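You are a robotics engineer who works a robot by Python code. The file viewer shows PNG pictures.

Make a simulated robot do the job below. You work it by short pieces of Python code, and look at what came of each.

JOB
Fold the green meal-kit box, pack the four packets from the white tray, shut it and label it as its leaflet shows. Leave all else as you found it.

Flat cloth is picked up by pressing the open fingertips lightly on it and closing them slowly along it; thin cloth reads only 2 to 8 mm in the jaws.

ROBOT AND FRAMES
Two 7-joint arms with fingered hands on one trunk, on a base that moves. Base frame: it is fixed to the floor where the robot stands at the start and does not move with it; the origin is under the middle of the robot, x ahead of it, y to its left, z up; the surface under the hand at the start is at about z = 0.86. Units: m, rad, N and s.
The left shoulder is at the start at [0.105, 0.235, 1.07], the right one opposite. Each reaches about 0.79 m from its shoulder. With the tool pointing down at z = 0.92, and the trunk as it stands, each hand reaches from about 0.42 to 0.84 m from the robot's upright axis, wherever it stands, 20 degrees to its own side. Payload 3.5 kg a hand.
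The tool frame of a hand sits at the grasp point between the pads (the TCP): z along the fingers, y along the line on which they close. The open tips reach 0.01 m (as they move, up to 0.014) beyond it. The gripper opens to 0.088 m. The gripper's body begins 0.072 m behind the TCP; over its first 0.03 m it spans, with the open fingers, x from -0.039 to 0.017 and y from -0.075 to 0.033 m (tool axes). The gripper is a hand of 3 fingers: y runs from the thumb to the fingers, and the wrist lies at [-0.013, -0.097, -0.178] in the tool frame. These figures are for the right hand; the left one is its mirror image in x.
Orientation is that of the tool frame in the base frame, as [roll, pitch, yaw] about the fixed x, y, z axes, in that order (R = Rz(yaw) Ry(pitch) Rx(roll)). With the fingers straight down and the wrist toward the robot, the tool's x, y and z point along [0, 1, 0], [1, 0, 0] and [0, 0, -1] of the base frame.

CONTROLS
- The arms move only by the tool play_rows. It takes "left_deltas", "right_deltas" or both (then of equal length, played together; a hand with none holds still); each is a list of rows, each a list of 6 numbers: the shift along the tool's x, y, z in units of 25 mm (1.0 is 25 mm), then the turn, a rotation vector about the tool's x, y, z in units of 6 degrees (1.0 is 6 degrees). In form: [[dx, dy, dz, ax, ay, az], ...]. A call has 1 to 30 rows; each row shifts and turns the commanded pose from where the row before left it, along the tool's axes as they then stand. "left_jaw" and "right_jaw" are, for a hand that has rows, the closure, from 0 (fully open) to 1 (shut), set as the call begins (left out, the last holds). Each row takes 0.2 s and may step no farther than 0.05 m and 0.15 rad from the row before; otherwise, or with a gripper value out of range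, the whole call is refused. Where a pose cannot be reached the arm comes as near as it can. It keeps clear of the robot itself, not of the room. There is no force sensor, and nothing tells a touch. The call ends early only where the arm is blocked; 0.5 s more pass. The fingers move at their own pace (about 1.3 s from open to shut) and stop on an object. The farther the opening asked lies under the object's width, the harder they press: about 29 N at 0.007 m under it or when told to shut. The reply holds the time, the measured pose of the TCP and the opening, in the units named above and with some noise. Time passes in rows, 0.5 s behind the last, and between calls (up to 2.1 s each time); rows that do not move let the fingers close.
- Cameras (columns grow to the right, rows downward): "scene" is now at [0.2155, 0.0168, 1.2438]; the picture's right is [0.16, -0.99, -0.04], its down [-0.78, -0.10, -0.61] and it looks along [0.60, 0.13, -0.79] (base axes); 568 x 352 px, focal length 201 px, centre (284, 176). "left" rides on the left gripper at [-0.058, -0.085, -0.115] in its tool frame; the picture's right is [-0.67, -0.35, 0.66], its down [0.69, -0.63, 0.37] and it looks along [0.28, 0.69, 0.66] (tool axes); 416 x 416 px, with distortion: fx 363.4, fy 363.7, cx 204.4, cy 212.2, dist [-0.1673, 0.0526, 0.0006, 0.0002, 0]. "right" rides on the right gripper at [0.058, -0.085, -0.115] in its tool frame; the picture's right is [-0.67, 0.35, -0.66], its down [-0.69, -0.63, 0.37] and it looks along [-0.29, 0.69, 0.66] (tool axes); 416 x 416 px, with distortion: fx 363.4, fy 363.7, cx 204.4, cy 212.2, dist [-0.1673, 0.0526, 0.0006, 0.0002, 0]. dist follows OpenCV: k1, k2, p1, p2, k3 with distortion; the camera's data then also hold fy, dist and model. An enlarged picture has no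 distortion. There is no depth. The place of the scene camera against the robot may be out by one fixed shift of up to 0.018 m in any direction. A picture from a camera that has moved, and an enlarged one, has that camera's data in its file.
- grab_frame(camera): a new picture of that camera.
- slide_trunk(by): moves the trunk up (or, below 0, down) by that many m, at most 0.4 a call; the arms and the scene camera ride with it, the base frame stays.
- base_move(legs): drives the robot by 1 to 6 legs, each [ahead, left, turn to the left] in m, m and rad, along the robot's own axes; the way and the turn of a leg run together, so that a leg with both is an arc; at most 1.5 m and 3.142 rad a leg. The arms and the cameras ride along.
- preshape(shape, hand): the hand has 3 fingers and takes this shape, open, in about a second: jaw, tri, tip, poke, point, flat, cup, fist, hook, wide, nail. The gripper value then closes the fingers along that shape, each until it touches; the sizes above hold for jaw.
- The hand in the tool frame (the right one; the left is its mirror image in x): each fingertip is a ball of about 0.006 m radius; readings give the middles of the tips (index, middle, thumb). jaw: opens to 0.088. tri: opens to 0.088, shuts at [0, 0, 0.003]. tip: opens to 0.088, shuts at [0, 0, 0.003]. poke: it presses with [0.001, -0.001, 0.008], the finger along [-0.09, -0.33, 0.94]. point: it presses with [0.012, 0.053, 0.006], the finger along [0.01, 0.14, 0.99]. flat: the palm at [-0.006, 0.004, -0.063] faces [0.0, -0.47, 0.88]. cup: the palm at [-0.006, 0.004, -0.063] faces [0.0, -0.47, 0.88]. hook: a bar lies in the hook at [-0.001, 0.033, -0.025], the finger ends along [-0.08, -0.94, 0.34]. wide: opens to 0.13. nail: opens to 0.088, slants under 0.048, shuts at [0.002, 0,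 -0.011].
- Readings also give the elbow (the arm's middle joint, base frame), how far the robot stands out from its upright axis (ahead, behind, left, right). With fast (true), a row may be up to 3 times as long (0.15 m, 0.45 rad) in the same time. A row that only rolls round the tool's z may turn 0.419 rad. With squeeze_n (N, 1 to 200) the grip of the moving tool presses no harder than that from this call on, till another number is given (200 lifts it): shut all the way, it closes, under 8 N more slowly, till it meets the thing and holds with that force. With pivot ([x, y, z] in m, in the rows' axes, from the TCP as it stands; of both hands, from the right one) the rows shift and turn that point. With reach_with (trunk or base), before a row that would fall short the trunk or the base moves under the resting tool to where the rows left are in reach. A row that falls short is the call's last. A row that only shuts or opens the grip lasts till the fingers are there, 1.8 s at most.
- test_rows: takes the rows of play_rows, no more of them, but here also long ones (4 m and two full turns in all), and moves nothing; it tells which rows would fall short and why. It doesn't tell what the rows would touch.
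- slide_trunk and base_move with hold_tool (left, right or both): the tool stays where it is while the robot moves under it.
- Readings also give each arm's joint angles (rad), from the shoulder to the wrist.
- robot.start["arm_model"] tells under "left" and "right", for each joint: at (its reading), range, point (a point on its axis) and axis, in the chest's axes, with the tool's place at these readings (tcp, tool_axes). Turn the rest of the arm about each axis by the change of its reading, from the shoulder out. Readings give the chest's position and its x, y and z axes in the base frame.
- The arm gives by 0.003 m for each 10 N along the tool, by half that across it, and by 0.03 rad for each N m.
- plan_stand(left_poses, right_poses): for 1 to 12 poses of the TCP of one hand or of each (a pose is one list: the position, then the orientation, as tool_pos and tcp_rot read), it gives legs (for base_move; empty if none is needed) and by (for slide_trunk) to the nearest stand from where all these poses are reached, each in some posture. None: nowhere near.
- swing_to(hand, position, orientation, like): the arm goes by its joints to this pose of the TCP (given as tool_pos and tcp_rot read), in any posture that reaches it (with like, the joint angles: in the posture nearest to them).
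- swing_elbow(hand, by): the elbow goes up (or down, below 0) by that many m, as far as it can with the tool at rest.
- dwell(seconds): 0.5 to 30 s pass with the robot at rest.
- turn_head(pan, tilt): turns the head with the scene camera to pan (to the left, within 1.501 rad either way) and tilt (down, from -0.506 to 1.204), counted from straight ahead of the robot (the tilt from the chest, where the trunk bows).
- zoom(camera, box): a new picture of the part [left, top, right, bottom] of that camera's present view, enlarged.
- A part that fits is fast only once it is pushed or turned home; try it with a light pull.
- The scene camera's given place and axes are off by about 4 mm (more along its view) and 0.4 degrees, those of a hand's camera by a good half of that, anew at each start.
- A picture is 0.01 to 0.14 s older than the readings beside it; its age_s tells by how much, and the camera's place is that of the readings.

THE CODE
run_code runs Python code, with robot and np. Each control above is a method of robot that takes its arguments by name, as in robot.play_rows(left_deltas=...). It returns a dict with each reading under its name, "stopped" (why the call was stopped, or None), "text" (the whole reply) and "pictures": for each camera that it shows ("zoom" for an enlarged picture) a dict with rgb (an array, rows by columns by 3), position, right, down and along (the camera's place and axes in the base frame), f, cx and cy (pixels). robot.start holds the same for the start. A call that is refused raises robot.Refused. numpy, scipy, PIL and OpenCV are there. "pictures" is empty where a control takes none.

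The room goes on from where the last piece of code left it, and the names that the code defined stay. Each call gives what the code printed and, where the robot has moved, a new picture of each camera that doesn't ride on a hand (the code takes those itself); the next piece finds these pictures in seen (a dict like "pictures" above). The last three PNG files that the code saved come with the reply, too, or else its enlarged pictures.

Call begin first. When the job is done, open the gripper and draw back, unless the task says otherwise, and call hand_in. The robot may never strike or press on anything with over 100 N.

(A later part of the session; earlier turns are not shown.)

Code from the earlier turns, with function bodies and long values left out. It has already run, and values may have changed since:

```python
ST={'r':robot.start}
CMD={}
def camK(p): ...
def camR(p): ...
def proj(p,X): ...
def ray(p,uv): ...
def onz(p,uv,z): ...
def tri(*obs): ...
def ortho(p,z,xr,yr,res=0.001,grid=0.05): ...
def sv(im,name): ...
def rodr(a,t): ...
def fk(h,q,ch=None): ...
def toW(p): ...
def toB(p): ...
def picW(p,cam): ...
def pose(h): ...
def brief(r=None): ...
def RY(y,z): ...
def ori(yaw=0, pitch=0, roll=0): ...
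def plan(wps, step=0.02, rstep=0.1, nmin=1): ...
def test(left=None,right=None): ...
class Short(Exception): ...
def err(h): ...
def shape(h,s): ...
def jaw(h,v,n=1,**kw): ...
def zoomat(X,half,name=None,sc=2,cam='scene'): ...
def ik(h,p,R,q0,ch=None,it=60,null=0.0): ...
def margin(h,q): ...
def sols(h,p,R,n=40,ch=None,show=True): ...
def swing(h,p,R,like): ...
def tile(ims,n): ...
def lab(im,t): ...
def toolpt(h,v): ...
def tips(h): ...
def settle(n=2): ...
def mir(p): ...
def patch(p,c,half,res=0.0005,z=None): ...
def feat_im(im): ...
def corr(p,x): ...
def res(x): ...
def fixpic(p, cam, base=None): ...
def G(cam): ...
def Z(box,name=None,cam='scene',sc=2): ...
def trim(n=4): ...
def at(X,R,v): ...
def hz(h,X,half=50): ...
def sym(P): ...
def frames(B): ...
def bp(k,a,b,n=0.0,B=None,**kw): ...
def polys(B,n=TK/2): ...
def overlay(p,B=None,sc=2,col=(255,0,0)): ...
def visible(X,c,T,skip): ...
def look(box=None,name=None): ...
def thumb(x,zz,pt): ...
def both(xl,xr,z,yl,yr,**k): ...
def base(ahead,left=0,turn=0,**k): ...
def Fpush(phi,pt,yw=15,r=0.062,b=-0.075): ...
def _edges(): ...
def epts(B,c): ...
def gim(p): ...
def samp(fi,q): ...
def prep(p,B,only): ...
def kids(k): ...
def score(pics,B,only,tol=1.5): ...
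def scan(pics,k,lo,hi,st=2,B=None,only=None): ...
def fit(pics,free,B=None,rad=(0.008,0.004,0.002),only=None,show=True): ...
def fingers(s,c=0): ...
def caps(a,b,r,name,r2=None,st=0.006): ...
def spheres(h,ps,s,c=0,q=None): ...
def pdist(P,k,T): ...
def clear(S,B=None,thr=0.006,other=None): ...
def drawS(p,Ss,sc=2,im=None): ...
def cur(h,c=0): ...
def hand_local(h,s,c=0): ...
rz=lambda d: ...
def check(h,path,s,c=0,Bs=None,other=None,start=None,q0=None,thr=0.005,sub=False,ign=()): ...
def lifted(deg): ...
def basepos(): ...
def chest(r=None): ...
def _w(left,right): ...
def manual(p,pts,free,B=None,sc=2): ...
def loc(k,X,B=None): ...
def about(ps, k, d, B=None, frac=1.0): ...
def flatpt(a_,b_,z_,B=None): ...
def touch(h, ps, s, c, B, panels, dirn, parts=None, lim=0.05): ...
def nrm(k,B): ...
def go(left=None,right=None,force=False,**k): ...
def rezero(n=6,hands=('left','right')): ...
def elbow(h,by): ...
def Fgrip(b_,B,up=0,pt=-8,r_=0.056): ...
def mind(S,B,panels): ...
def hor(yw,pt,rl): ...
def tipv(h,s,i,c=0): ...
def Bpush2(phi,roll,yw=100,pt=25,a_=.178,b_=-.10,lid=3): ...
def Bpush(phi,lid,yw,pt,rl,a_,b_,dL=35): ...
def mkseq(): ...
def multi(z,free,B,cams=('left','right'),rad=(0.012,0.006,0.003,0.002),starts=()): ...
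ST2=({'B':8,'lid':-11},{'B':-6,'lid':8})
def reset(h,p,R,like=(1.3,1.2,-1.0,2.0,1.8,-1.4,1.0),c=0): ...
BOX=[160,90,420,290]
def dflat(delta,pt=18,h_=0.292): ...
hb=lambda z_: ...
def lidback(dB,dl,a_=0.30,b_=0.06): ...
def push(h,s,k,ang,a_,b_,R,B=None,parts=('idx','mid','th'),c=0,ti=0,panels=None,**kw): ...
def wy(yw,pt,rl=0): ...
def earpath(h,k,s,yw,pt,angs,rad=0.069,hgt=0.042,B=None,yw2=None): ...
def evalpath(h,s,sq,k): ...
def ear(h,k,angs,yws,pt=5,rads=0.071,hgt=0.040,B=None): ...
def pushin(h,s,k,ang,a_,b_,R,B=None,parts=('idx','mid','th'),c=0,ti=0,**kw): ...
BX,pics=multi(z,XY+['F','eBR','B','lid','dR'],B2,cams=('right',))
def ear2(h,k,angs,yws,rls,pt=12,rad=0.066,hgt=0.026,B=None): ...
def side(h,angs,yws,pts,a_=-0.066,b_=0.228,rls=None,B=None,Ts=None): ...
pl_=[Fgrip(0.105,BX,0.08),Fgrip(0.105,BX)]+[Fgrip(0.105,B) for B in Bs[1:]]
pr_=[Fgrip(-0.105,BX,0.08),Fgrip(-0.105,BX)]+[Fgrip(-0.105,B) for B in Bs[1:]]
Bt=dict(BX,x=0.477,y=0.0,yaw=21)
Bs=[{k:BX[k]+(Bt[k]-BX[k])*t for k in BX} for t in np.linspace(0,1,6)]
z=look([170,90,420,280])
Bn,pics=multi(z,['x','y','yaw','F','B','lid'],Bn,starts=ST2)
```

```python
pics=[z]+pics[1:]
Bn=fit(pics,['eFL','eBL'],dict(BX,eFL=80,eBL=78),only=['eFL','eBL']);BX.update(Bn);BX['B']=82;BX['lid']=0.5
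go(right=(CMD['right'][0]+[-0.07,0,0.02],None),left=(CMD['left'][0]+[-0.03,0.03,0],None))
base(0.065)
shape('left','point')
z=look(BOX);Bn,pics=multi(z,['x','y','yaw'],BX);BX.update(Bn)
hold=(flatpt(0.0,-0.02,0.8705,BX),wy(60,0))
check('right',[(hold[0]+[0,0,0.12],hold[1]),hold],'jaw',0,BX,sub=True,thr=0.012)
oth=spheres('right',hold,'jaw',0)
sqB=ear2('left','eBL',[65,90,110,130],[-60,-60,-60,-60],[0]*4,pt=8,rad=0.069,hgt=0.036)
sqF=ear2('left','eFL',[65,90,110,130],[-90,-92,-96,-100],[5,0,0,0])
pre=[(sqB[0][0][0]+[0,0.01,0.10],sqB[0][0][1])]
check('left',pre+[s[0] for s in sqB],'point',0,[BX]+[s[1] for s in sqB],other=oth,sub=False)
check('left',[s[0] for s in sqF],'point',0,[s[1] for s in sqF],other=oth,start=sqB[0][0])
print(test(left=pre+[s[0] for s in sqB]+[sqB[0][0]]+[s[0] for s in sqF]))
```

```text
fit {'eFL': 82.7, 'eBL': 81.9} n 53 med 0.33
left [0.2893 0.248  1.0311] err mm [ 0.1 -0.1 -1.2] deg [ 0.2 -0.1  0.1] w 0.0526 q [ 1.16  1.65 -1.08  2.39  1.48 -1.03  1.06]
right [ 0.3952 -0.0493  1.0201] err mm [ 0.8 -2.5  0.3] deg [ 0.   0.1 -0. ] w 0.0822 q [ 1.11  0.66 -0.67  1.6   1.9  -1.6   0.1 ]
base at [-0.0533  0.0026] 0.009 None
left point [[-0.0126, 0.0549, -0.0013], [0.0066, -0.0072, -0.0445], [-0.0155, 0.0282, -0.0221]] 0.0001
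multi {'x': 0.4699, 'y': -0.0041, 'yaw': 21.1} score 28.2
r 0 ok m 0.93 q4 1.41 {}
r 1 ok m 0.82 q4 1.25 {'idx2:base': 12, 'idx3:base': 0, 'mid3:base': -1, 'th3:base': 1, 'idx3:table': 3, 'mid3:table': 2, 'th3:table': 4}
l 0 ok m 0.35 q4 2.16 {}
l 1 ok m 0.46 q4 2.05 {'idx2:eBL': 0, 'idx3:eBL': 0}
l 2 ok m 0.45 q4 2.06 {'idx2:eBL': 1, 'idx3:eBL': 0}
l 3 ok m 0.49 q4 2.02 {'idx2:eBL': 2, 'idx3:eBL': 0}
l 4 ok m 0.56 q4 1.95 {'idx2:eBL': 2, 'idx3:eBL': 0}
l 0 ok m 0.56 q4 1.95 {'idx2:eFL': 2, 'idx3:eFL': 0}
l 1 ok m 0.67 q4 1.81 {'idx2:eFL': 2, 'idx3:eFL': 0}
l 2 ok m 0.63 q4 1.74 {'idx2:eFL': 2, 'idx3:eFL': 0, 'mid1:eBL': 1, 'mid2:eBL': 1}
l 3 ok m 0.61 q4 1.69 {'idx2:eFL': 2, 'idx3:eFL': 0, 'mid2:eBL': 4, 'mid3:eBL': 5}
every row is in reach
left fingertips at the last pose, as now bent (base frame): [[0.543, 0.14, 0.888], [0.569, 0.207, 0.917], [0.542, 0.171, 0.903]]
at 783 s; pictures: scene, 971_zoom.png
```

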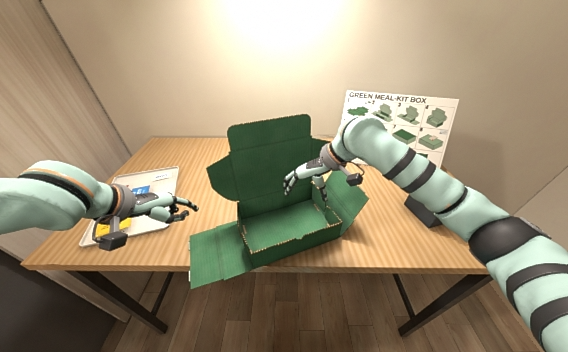

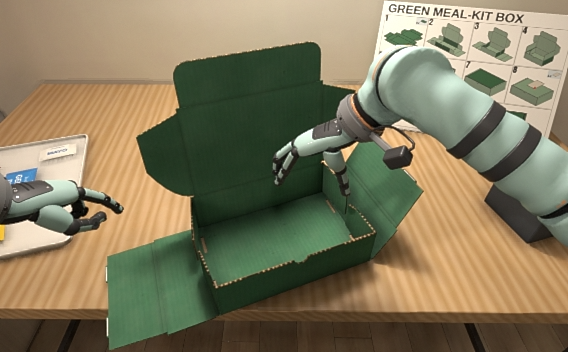

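```python
sqF=ear2('left','eFL',[65,90,110,128],[-86,-86,-88,-94],[5,0,0,0],B=dict(BX,eBL=88))
check('left',[s[0] for s in sqF],'point',0,[s[1] for s in sqF],other=oth,start=sqB[0][0])
go(right=(hold[0]+[0,0,0.12],hold[1]));go(right=(hold[0]+[0,0,0.01],hold[1]));go(right=(hold[0]+[0,0,-0.009],hold[1]),step=0.006)
go(left=pre+[sqB[0][0]],step=0.015)
go(left=[s[0] for s in sqB[1:]],step=0.008)
go(left=[s[0] for s in sqB[:3][::-1]],step=0.015,quiet=True)
go(left=sqF[0][0],step=0.015,quiet=True)
go(left=[s[0] for s in sqF[1:]],step=0.008)
go(left=[s[0] for s in sqF[:3][::-1]],step=0.015,quiet=True)
z=look(BOX);Bn,pics=multi(z,['x','y','yaw','F','B','lid','eFL','eBL'],dict(BX,eFL=88,eBL=88),starts=ST2)
sv(overlay(z,Bn),'a.png');sv(np.hstack([overlay(pics[1],Bn),overlay(pics[2],Bn)]),'b.png')
```

```text
l 0 ok m 0.51 q4 2.00 {'idx2:eFL': 2, 'idx3:eFL': 0}
l 1 ok m 0.62 q4 1.89 {'idx2:eFL': 2, 'idx3:eFL': 0}
l 2 ok m 0.66 q4 1.85 {'idx2:eFL': 2, 'idx3:eFL': 0}
l 3 ok m 0.74 q4 1.78 {'idx2:eFL': 2, 'idx3:eFL': 0}
right [ 0.4773 -0.0227  0.9913] err mm [0.2 0.1 0.8] deg [-0.1  0.2  0. ] w 0.0822 q [ 1.13  0.55 -0.7   1.43  1.88 -1.59 -0.07]
right [ 0.4773 -0.0235  0.881 ] err mm [ 0.1 -0.8  0.5] deg [-0.1  0.2  0. ] w 0.0822 q [ 0.96  0.45 -0.72  1.3   1.7  -1.42 -0.3 ]
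right [ 0.4764 -0.023   0.8698] err mm [-0.8 -0.3  8.3] deg [ 1.5 -0.5 -0.1] w 0.0807 q [ 0.94  0.43 -0.71  1.26  1.69 -1.38 -0.37]
left [0.4071 0.2065 0.8977] err mm [1.1 0.4 0.8] deg [ 0.3 -0.   0.1] w 0.0001 q [ 0.86  1.28 -1.13  2.05  1.03 -0.66  0.72]
left [0.4353 0.1362 0.8969] err mm [ 0.9 -0.9  0.2] deg [ 0.3 -0.   0.1] w 0.0806 q [ 0.95  1.04 -1.12  1.95  1.   -0.85  0.85]
left [0.405  0.1273 0.8758] err mm [ 0.9 -1.8  1. ] deg [ 0.   0.1 -0.1] w 0.0806 q [ 1.08  1.08 -1.38  1.78  2.01 -0.49 -0.62]
multi {'x': 0.4708, 'y': -0.0027, 'yaw': 21.1, 'F': 90.0, 'B': 76.0, 'lid': 7.1, 'eFL': 87.6, 'eBL': 88.5} score 19.6
at 804 s; pictures: scene, a.png, b.png
```

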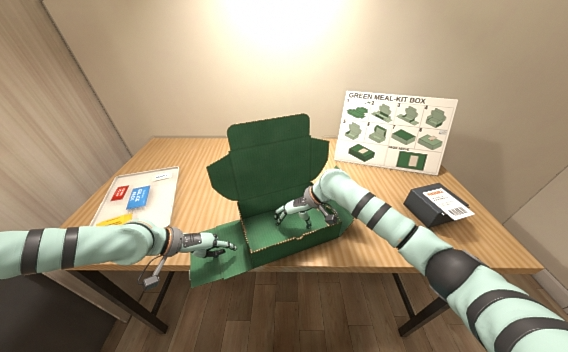

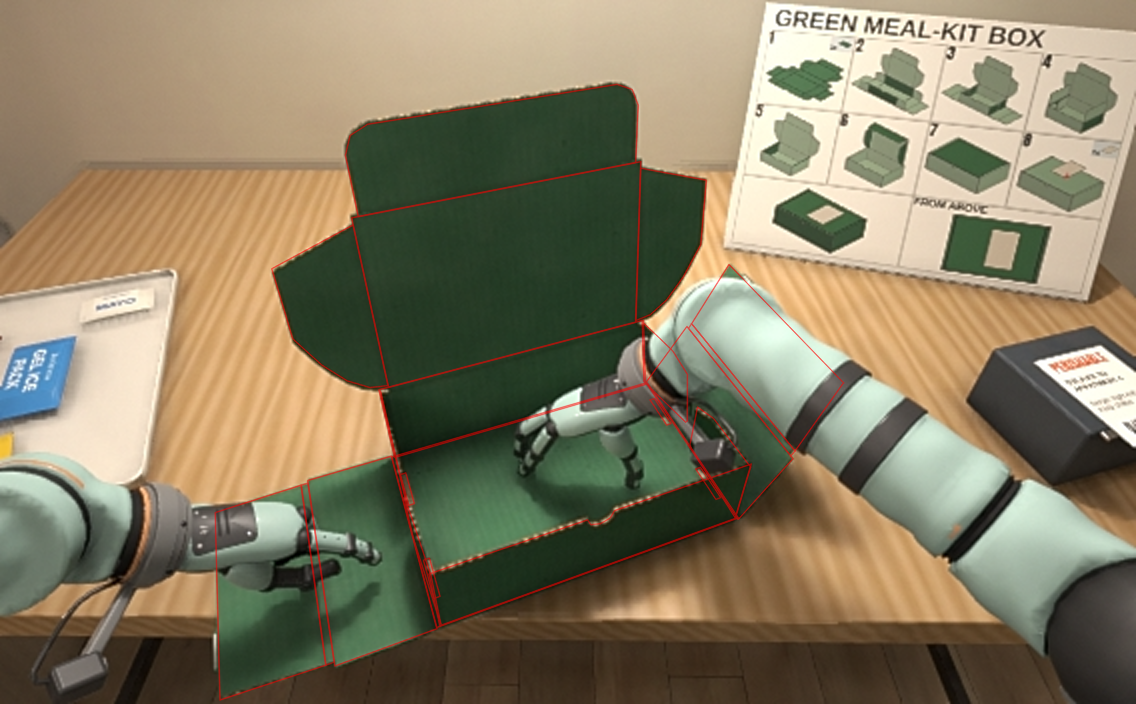

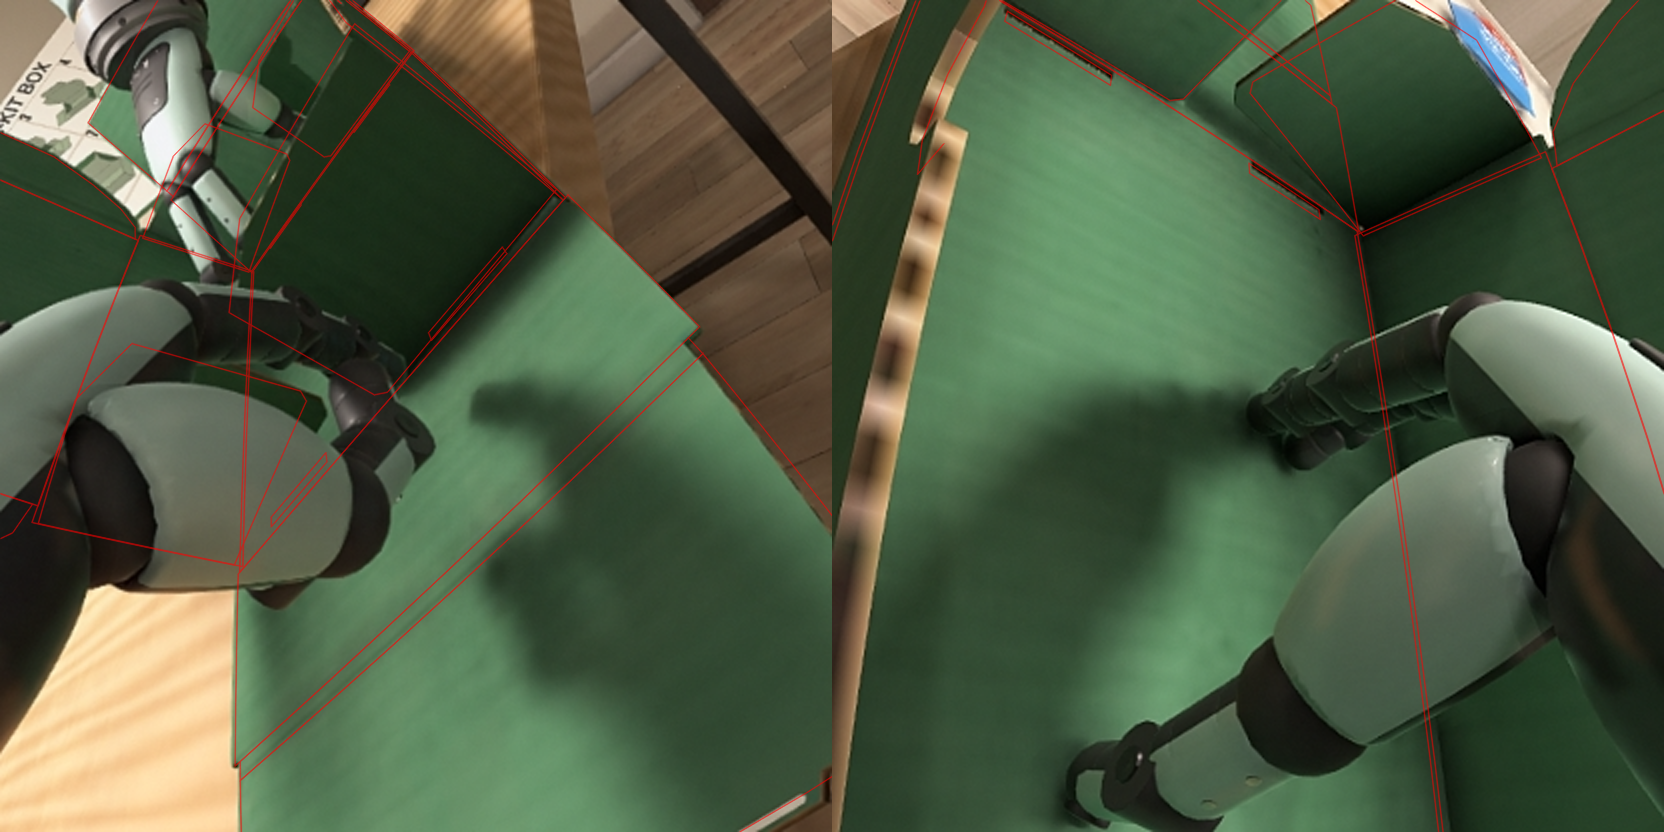

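```python
BX.update(x=0.4703,y=-0.0033,yaw=21.1,F=90,eFL=88,eBL=88,B=82,lid=0.5)
angs=[0,12,25,40,55,70,82,92]
yws,pts=[58,58,62,66,72,78,84,88],[52,52,50,46,42,36,30,28]
sq=side('left',angs,yws,pts,a_=[-0.066]*4+[-0.063,-0.06,-0.06,-0.06],b_=0.234,Ts=[0,1,3,4,5,5,5,5])
p0,R0=sq[0][0];hd=R0.apply([0,0.5,0.87]);hd[2]=0;hd/=np.linalg.norm(hd)
pre=[(CMD['left'][0]+[0,0.03,0.09],CMD['left'][1]),(p0-hd*0.05+[-0.02,0.02,0.12],wy(-75,35)),(p0-hd*0.05+[-0.02,0,-0.010],R0),(p0+[0,0,-0.010],R0)]
check('left',pre+[s[0] for s in sq],'point',0,[BX]*4+[s[1] for s in sq],other=oth,thr=0.010,sub=True)
print(test(left=pre+[s[0] for s in sq]))
go(left=pre[:3],step=0.015,rstep=0.08)
check('left',pre[3:]+[s[0] for s in sq],'point',0,[BX]+[s[1] for s in sq],other=oth,thr=0.010,ign=('idx',))
print(test(left=pre[3:]+[s[0] for s in sq]))
```

```text
l 0 ok m 0.42 q4 2.09 {}
l 1 ok m 0.00 q4 2.19 {}
l 2 ok m 0.00 q4 1.74 {}
l 3 ok m 0.08 q4 1.69 {'idx1:IL': 9}
l 4 ok m 0.08 q4 1.73 {'idx1:IL': 0, 'idx2:IL': 1, 'idx3:IL': 8, 'mid1:IL': 6}
l 5 ok m 0.10 q4 1.85 {'idx1:IL': 0, 'idx2:IL': 0, 'idx3:IL': 3}
l 6 ok m 0.13 q4 1.96 {'idx1:IL': 2, 'idx2:IL': 0, 'idx3:IL': 0}
l 7 ok m 0.16 q4 2.07 {'idx1:IL': 7, 'idx2:IL': 0, 'idx3:IL': 0}
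l 8 ok m 0.15 q4 2.10 {'idx2:IL': 3, 'idx3:IL': 0}
l 9 ok m 0.15 q4 2.12 {'idx2:IL': 5, 'idx3:IL': 0}
l 10 ok m 0.16 q4 2.11 {'idx2:IL': 6, 'idx3:IL': 0}
l 11 ok m 0.17 q4 2.06 {'idx2:IL': 8, 'idx3:IL': 0}
every row is in reach
left fingertips at the last pose, as now bent (base frame): [[0.511, 0.18, 0.962], [0.524, 0.255, 0.977], [0.505, 0.213, 0.97]]
left [0.2458 0.2502 0.7842] err mm [ 0.1 -0.1  0.4] deg [-0.1 -0.1 -0.1] w 0.0806 q [-0.48  0.34  0.03  1.74  2.53 -0.96 -1.81]
l 0 ok m 0.45 q4 1.69 {}
l 1 ok m 0.47 q4 1.73 {'mid1:IL': 6}
l 2 ok m 0.52 q4 1.85 {}
l 3 ok m 0.56 q4 1.95 {}
l 4 ok m 0.45 q4 2.06 {}
l 5 ok m 0.41 q4 2.10 {}
l 6 ok m 0.40 q4 2.12 {}
l 7 ok m 0.42 q4 2.10 {}
l 8 ok m 0.46 q4 2.05 {}
every row is in reach
left fingertips at the last pose, as now bent (base frame): [[0.511, 0.18, 0.962], [0.524, 0.255, 0.977], [0.505, 0.213, 0.97]]
at 812 s; pictures: scene
```

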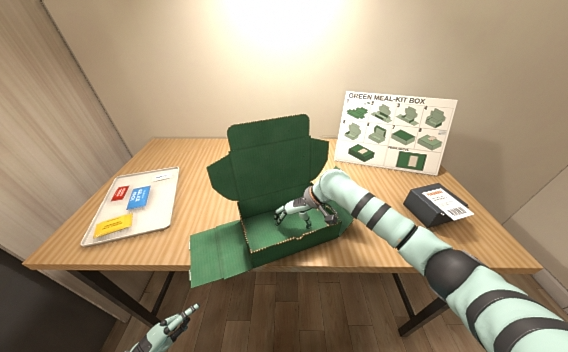

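```python
go(left=pre[3],step=0.01)
go(left=[s[0] for s in sq[:4]],step=0.008,rstep=0.05)
z=look(BOX);a1=overlay(z,sq[3][1]);Bn=fit(z,['x','y','yaw','SL'],sq[3][1])
if abs(Bn['SL']-40)<6 and abs(Bn['yaw']-BX['yaw'])<1.5:
    go(left=[s[0] for s in sq[4:]],step=0.008,rstep=0.05)
z=look(BOX);pr=G('right');pl=G('left');Bn=fit([z,pr,pl],['x','y','yaw','SL','TL','IL','F'],sq[-1][1]);sv(np.vstack([a1,overlay(z,Bn)]),'a.png');sv(np.hstack([overlay(pl,Bn),overlay(pr,Bn)]),'b.png')
```

```text
left [0.3061 0.2198 0.7827] err mm [ 0.4 -0.6 -1.1] deg [ 0.  0. -0.] w 0.0806 q [-0.31  0.31 -0.03  1.69  2.4  -0.83 -1.77]
left [0.3141 0.2089 0.8835] err mm [ 0.   1.8 -0.2] deg [-0.1  0.3  0.2] w 0.0 q [-0.26  0.77 -0.2   2.08  2.15 -0.44 -1.33]
fit {'x': 0.4708, 'y': -0.0033, 'yaw': 21.3, 'SL': 37.6} n 274 med 0.76
left [0.3594 0.1492 0.9379] err mm [0.7 1.2 1.1] deg [ 0.1 -0.2 -0.3] w 0.0806 q [ 0.5   1.19 -0.73  2.07  1.95 -0.51 -0.65]
fit {'x': 0.4724, 'y': -0.0046, 'yaw': 21.2, 'SL': 90.6, 'TL': -37.2, 'IL': 46.4, 'F': 89.2} n 366 med 0.43
at 824 s; pictures: scene, a.png, b.png
```

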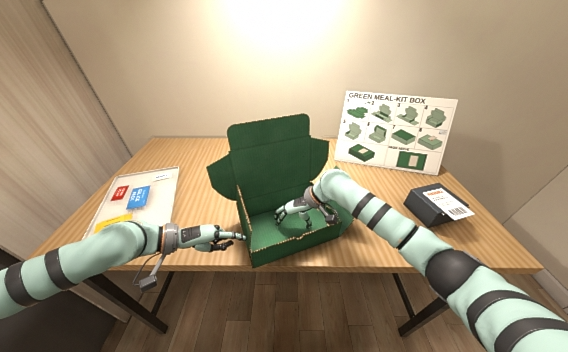

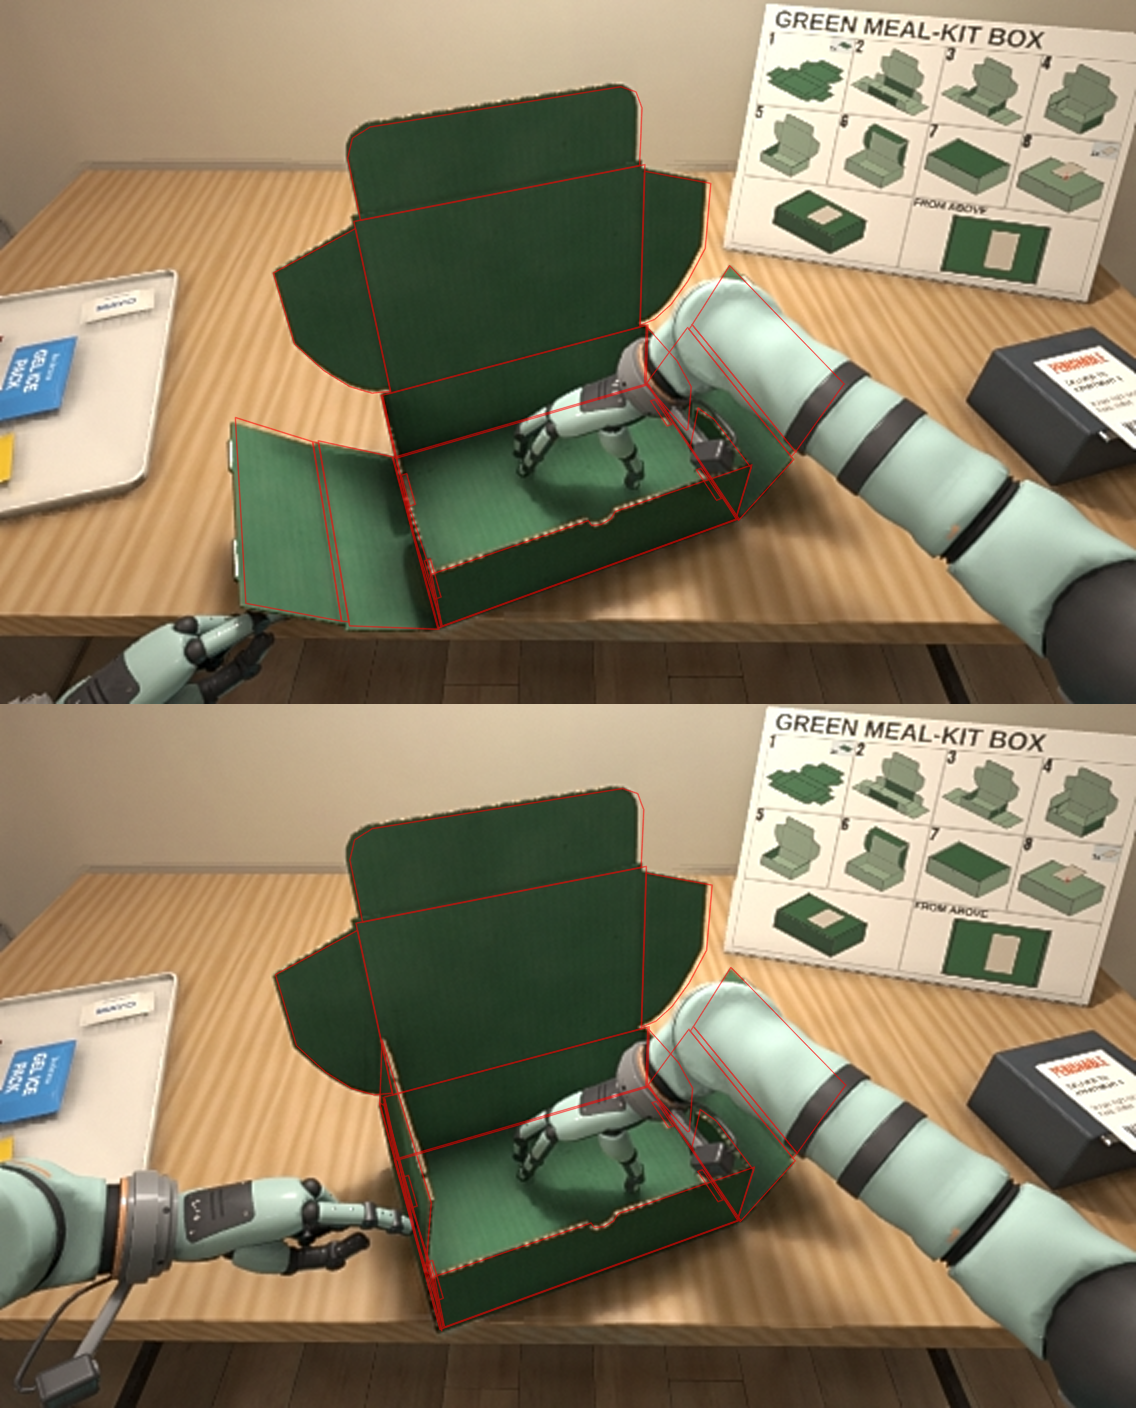

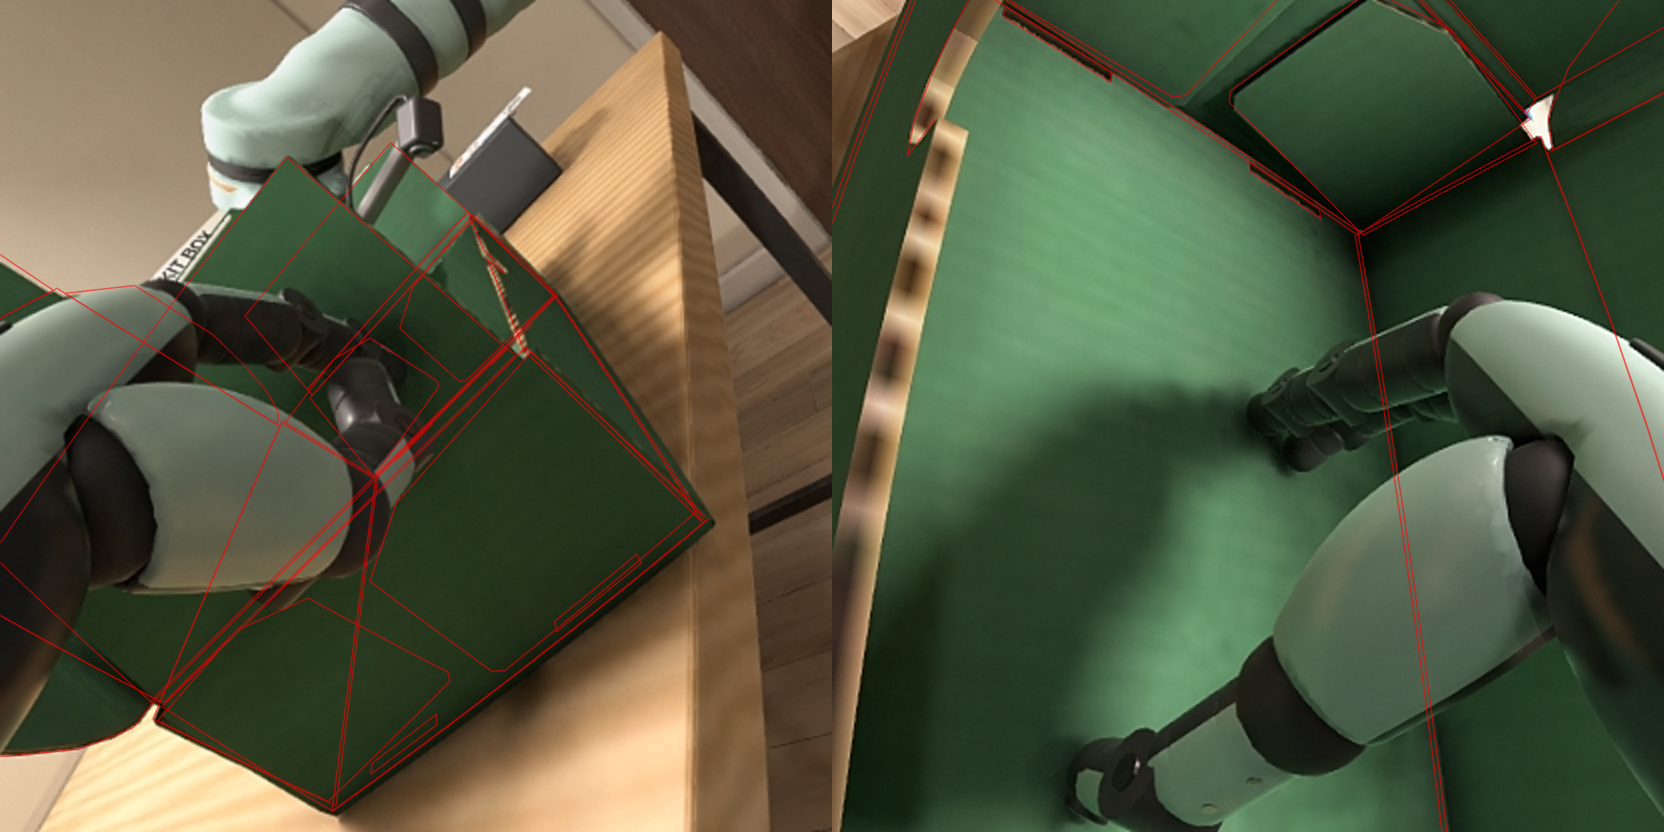

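```python
BX.update(x=0.4712,y=-0.0037,yaw=21.2,F=89.5,B=81,lid=1.5)
back=side('left',[80,66,52,38],[88,86,84,82],[28,32,38,44],a_=-0.06,b_=0.234,Ts=[3,2,0,0])
go(left=[s[0] for s in back],step=0.012,rstep=0.05)
go(left=(CMD['left'][0]+wy(0,0).apply([0.05,0,0])+[0,0,0.04],None))
shape('left','jaw');jaw('left',0.35)
z=look(BOX);pl=G('left');Bn=scan([z,pl],'SL',40,80,B=dict(BX,TL=3,IL=3));Bn=fit([z,pl],['SL','IL'],Bn);BX.update(Bn)
def roll(h,S,phi,r_,thw=None,p=None,c=None,a_=0.0,B=None,gap=0.0):
    sd='L' if h=='left' else 'R';sg=1 if sd=='L' else -1;Bq=dict(B or BX);Bq['S'+sd]=S;Bq['T'+sd]=Bq['I'+sd]=phi/2
    Fp=bp('I'+sd,a_,sg*(0.216+r_),-0.0078,B=Bq)
    sep=lambda c:(fingers('jaw',c)[2][1]+fingers('jaw',c)[5][1])/2-fingers('jaw',c)[8][1]
    if thw is not None:
        Th=bp('S'+sd,a_,sg*(0.1335+thw),-0.0078-gap,B=Bq);d=Fp-Th;s=np.linalg.norm(d);p=np.degrees(np.arcsin(d[2]/s))
        cs=np.linspace(0,1,101);c=float(cs[np.argmin([abs(sep(x)-s) for x in cs])])
    R=hor(Bq['yaw']-sg*90,p,0);v=(tipv(h,'jaw',0,c)+tipv(h,'jaw',1,c))/2
    return at(Fp,R,v),Bq,c,p
def rollplan(h,S0,B=None):
    return [roll(h,S0-10,6,0.045,p=50,c=0.35,B=B),roll(h,72,14,0.045,p=45,c=0.35,B=B),roll(h,90,25,0.045,p=36,c=0.35,B=B),roll(h,90,45,0.045,p=35,c=0.35,B=B),roll(h,90,67,0.045,p=35,c=0.35,B=B),roll(h,90,88,0.045,p=35,c=0.35,B=B)]+[roll(h,90,f,0.045,thw=w,B=B) for f,w in((105,0.049),(120,0.048),(135,0.046),(148,0.043),(160,0.040),(170,0.037),(180,0.034))]
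rp=rollplan('left',BX['SL']);oth=cur('right');q=None;st=None
p0,R0=rp[0][0];pre=[(p0+wy(0,0).apply([0.03,0,0]),R0)]
q=check('left',pre,'jaw',0.35,BX,other=oth,sub=True,thr=0.008);st=pre[0]
for ps,Bq,c,p in rp:
    print(Bq['SL'],2*Bq['TL'],'c',c,'p %.0f'%p,np.round(ps[0],3),end=' ');q=check('left',[ps],'jaw',c,Bq,other=oth,q0=q,start=st,thr=0.004);st=ps
print(test(left=pre+[s[0] for s in rp]))
sv(overlay(z),'a.png')
```

```text
left [0.3283 0.2171 0.8775] err mm [ 0.3 -0.7  0.2] deg [0.1 0.1 0. ] w 0.0806 q [-0.06  0.89 -0.26  1.87  2.48 -0.78 -1.39]
left [0.3097 0.2653 0.9176] err mm [-0.2  0.9  0.3] deg [0.1 0.1 0. ] w 0.0806 q [-0.19  0.93 -0.03  1.94  2.55 -0.95 -1.26]
left jaw [[-0.0064, 0.0474, 0.0037], [0.0096, 0.0463, 0.0031], [0.0, -0.0457, 0.0021]] 0.0785
left jaw 0.35 [[-0.0048, 0.035, 0.0026], [0.0092, 0.0351, 0.0026], [0.0005, -0.0353, 0.0029]] 0.0579
scan SL 60.0 score 5.25 med 0.76
fit {'SL': 58.6, 'IL': 5.5} n 330 med 0.78
l 0 ok m 0.14 q4 1.64 {}
48.5556174788571 6.0 c 0.35 p 50 [0.381 0.223 0.931] l 0 ok m 0.22 q4 1.66 {'idx3:IL': 1, 'mid1:IL': 3, 'mid2:IL': -2, 'mid3:IL': -2}
72 14.0 c 0.35 p 45 [0.399 0.178 0.962] l 0 ok m 0.42 q4 1.78 {'idx3:IL': 1, 'mid2:IL': 4, 'mid3:IL': 0}
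90 25.0 c 0.35 p 36 [0.416 0.135 0.97 ] l 0 ok m 0.68 q4 1.83 {'idx3:IL': 1, 'mid3:IL': 0}
90 45.0 c 0.35 p 35 [0.421 0.121 0.964] l 0 ok m 0.70 q4 1.82 {'idx3:IL': 1, 'mid3:IL': 0}
90 67.0 c 0.35 p 35 [0.426 0.109 0.95 ] l 0 ok m 0.73 q4 1.78 {'idx3:IL': 1, 'mid3:IL': 0}
90 88.0 c 0.35 p 35 [0.428 0.102 0.934] l 0 ok m 0.77 q4 1.74 {'th3:eFL': 1, 'th3:SL': 1, 'idx3:IL': 0, 'mid3:IL': 0}
90 105.0 c 0.41000000000000003 p 25 [0.429 0.101 0.927] l 0 ok m 0.75 q4 1.76 {'th3:eFL': 1, 'th3:SL': 0, 'idx3:IL': 0, 'mid3:IL': 0}
90 120.0 c 0.47000000000000003 p 16 [0.428 0.102 0.92 ] l 0 ok m 0.75 q4 1.77 {'th3:eFL': 1, 'th3:SL': 1, 'idx3:IL': 0, 'mid3:IL': 0}
90 135.0 c 0.55 p 7 [0.428 0.104 0.914] l 0 ok m 0.76 q4 1.75 {'th3:eFL': 1, 'th2:SL': 3, 'th3:SL': 1, 'idx3:IL': 0, 'mid3:IL': 0}
90 148.0 c 0.63 p 1 [0.426 0.106 0.908] l 0 ok m 0.78 q4 1.73 {'th2:eFL': 3, 'th3:eFL': 1, 'th2:SL': 3, 'th3:SL': 1, 'idx3:IL': 0, 'mid3:IL': 0}
90 160.0 c 0.72 p -3 [0.425 0.109 0.903] l 0 ok m 0.80 q4 1.71 {'th2:eFL': 2, 'th3:eFL': 0, 'th2:SL': 2, 'th3:SL': 0, 'idx3:IL': 0, 'mid3:IL': 0}
90 170.0 c 0.8 p -6 [0.424 0.113 0.9  ] l 0 ok m 0.81 q4 1.70 {'th2:eFL': 2, 'th3:eFL': 0, 'th2:SL': 2, 'th3:SL': 0, 'idx2:IL': 3, 'idx3:IL': 0, 'mid3:IL': 0}
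90 180.0 c 0.89 p -7 [0.423 0.116 0.897] l 0 ok m 0.81 q4 1.70 {'th2:eFL': 3, 'th3:eFL': 0, 'th2:SL': 3, 'th3:SL': 0, 'idx2:IL': 2, 'idx3:IL': 0, 'mid3:IL': 0}
every row is in reach
left fingertips at the last pose, as now bent (base frame): [[0.567, 0.143, 0.891], [0.581, 0.144, 0.891], [0.567, 0.213, 0.899]]
at 834 s; pictures: scene, a.png
```

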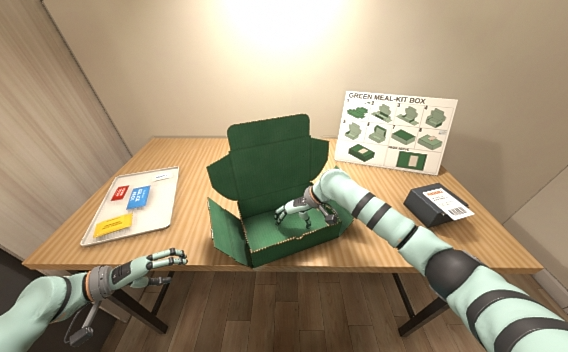

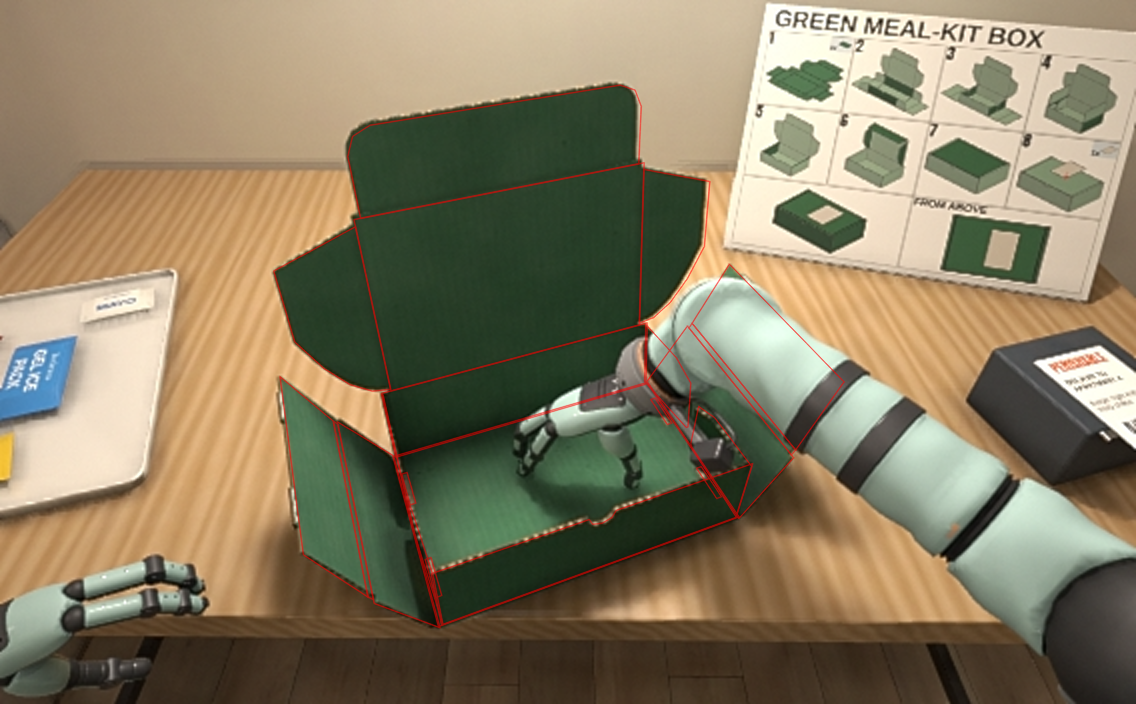

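```python
go(left=pre+[rp[0][0]],step=0.015)
go(left=[s[0] for s in rp[1:4]],step=0.007,rstep=0.05)
z=look(BOX);a1=overlay(z,rp[3][1]);Bn=fit(z,['x','y','yaw'],rp[3][1])
if abs(Bn['yaw']-BX['yaw'])<1.2 and abs(Bn['y']-BX['y'])<0.003:
    go(left=[s[0] for s in rp[4:6]],step=0.005,rstep=0.05)
z=look(BOX);pr=G('right');pl=G('left');Bn=rp[5][1];sv(np.vstack([a1,overlay(z,Bn)]),'a.png');sv(np.hstack([overlay(pl,Bn),overlay(pr,Bn)]),'b.png');print(ST['r']['left_fingertips'])
```

```text
left [0.3805 0.2236 0.9306] err mm [-0.7  0.4 -0.8] deg [0.1 0.1 0.1] w 0.0579 q [ 0.15  0.75 -0.1   1.67  2.55 -1.2  -1.14]
left [0.4206 0.1212 0.9662] err mm [-0.4  0.4  2.6] deg [-0.3  0.1 -0. ] w 0.0567 q [ 0.5   0.84 -0.45  1.84  2.   -0.87 -0.63]
fit {'x': 0.4723, 'y': -0.0037, 'yaw': 20.9} n 211 med 0.5
left [0.4277 0.1012 0.9364] err mm [-0.6 -0.7  2. ] deg [-0.3  0.1  0.1] w 0.0585 q [ 0.5   0.75 -0.49  1.77  1.95 -0.84 -0.68]
[[-0.0055, 0.0346, 0.0042], [0.0101, 0.035, 0.0032], [0.0005, -0.0353, 0.0029]]
at 845 s; pictures: scene, a.png, b.png
```

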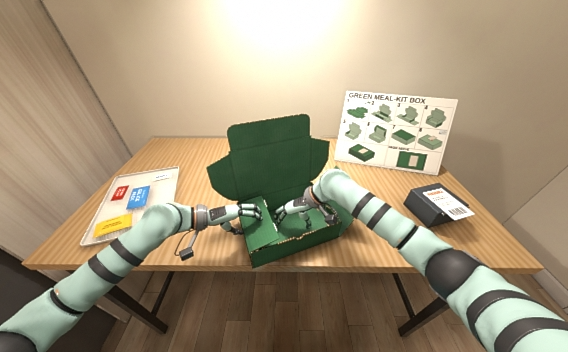

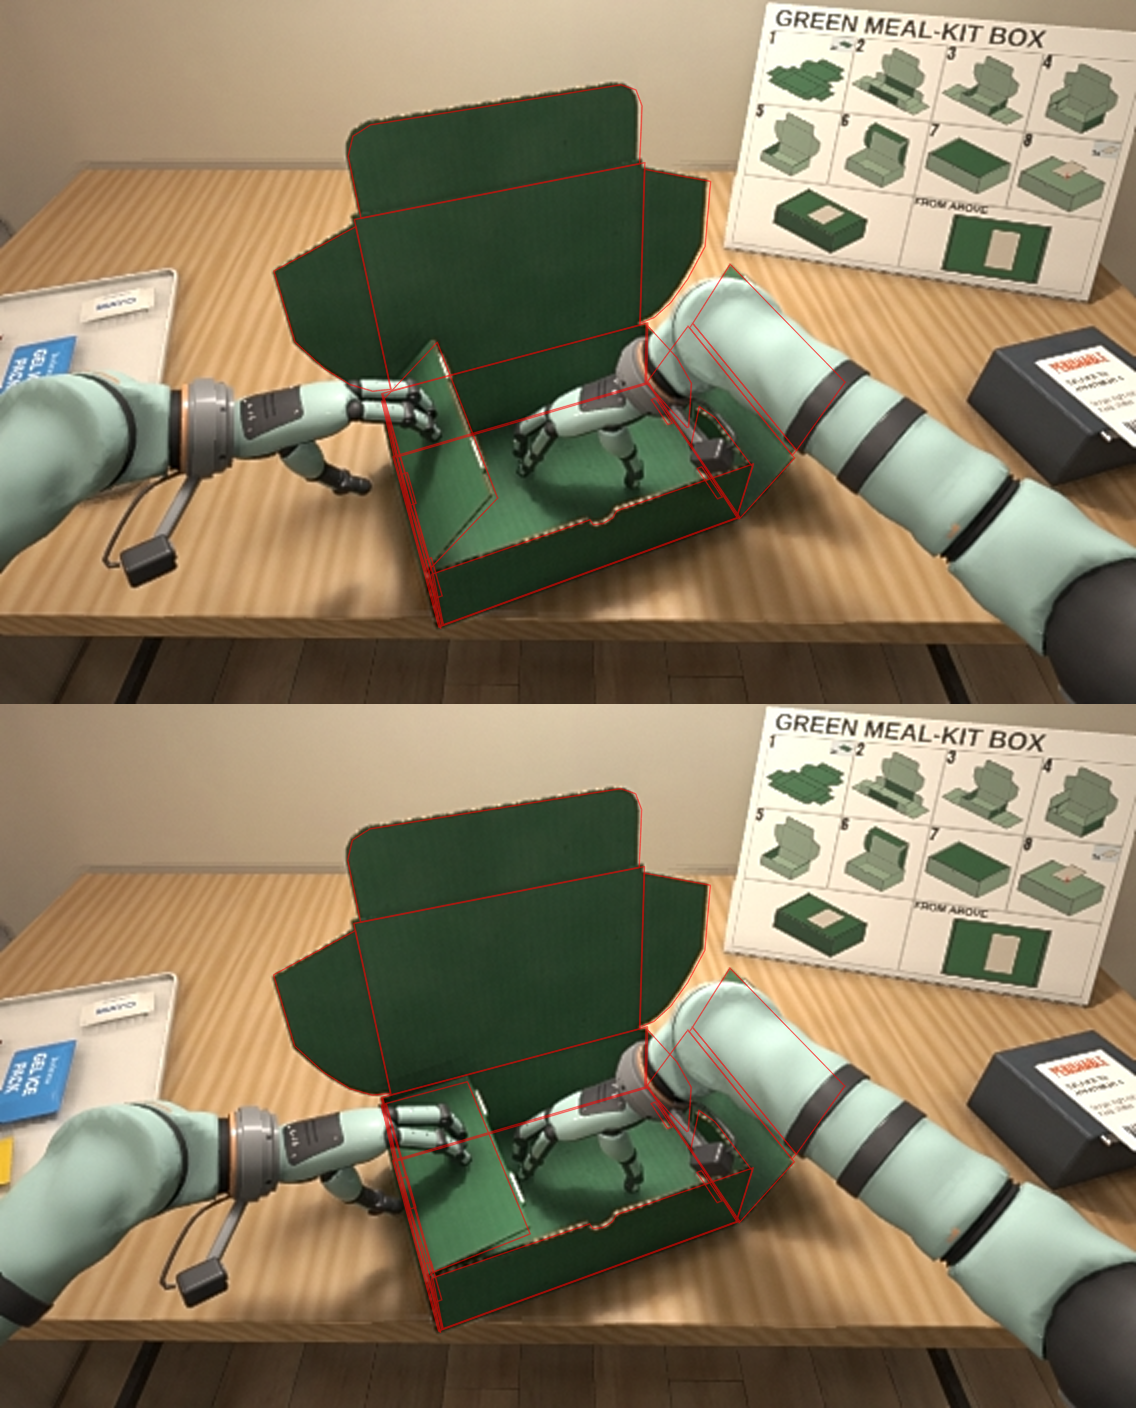

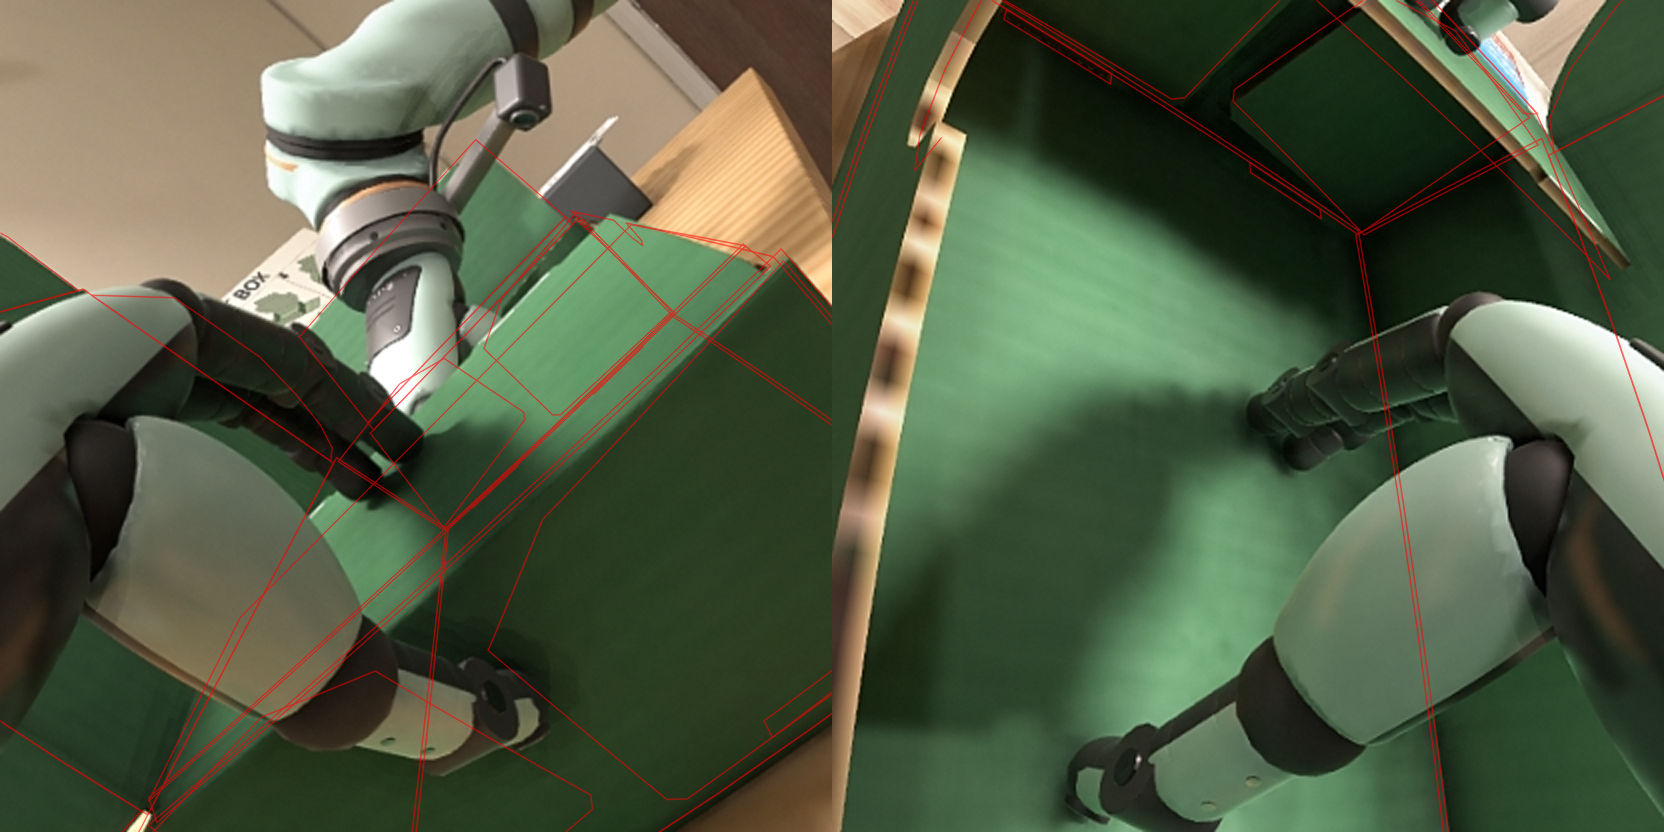

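```python
for ps,Bq,c,p in rp[6:9]:
    go(left=ps,left_jaw=c,step=0.004,rstep=0.06,nmin=2,squeeze_n=30)
z=look(BOX);pr=G('right');pl=G('left');Bn=rp[8][1];sv(overlay(z,Bn),'a.png');sv(np.hstack([overlay(pl,Bn),overlay(pr,Bn)]),'b.png');print(ST['r']['left_fingertips'])
```

```text
left [0.4283 0.1    0.9289] err mm [-0.4 -0.7  2.1] deg [-0.1 -0.1 -0.1] w 0.0501 q [ 0.62  0.82 -0.61  1.78  1.8  -0.89 -0.44]
left [0.429  0.1018 0.9236] err mm [0.6 0.2 3.5] deg [-0.   0.1 -0.1] w 0.0445 q [ 0.73  0.84 -0.7   1.78  1.72 -0.99 -0.24]
left [0.428  0.1044 0.9154] err mm [0.4 0.9 1.8] deg [ 0.4 -0.1  0.1] w 0.0375 q [ 0.83  0.84 -0.79  1.77  1.66 -1.1  -0.08]
[[-0.0046, 0.0248, 0.0034], [0.0088, 0.0255, 0.0036], [-0.0003, -0.0233, 0.002]]
at 851 s; pictures: scene, a.png, b.png
```

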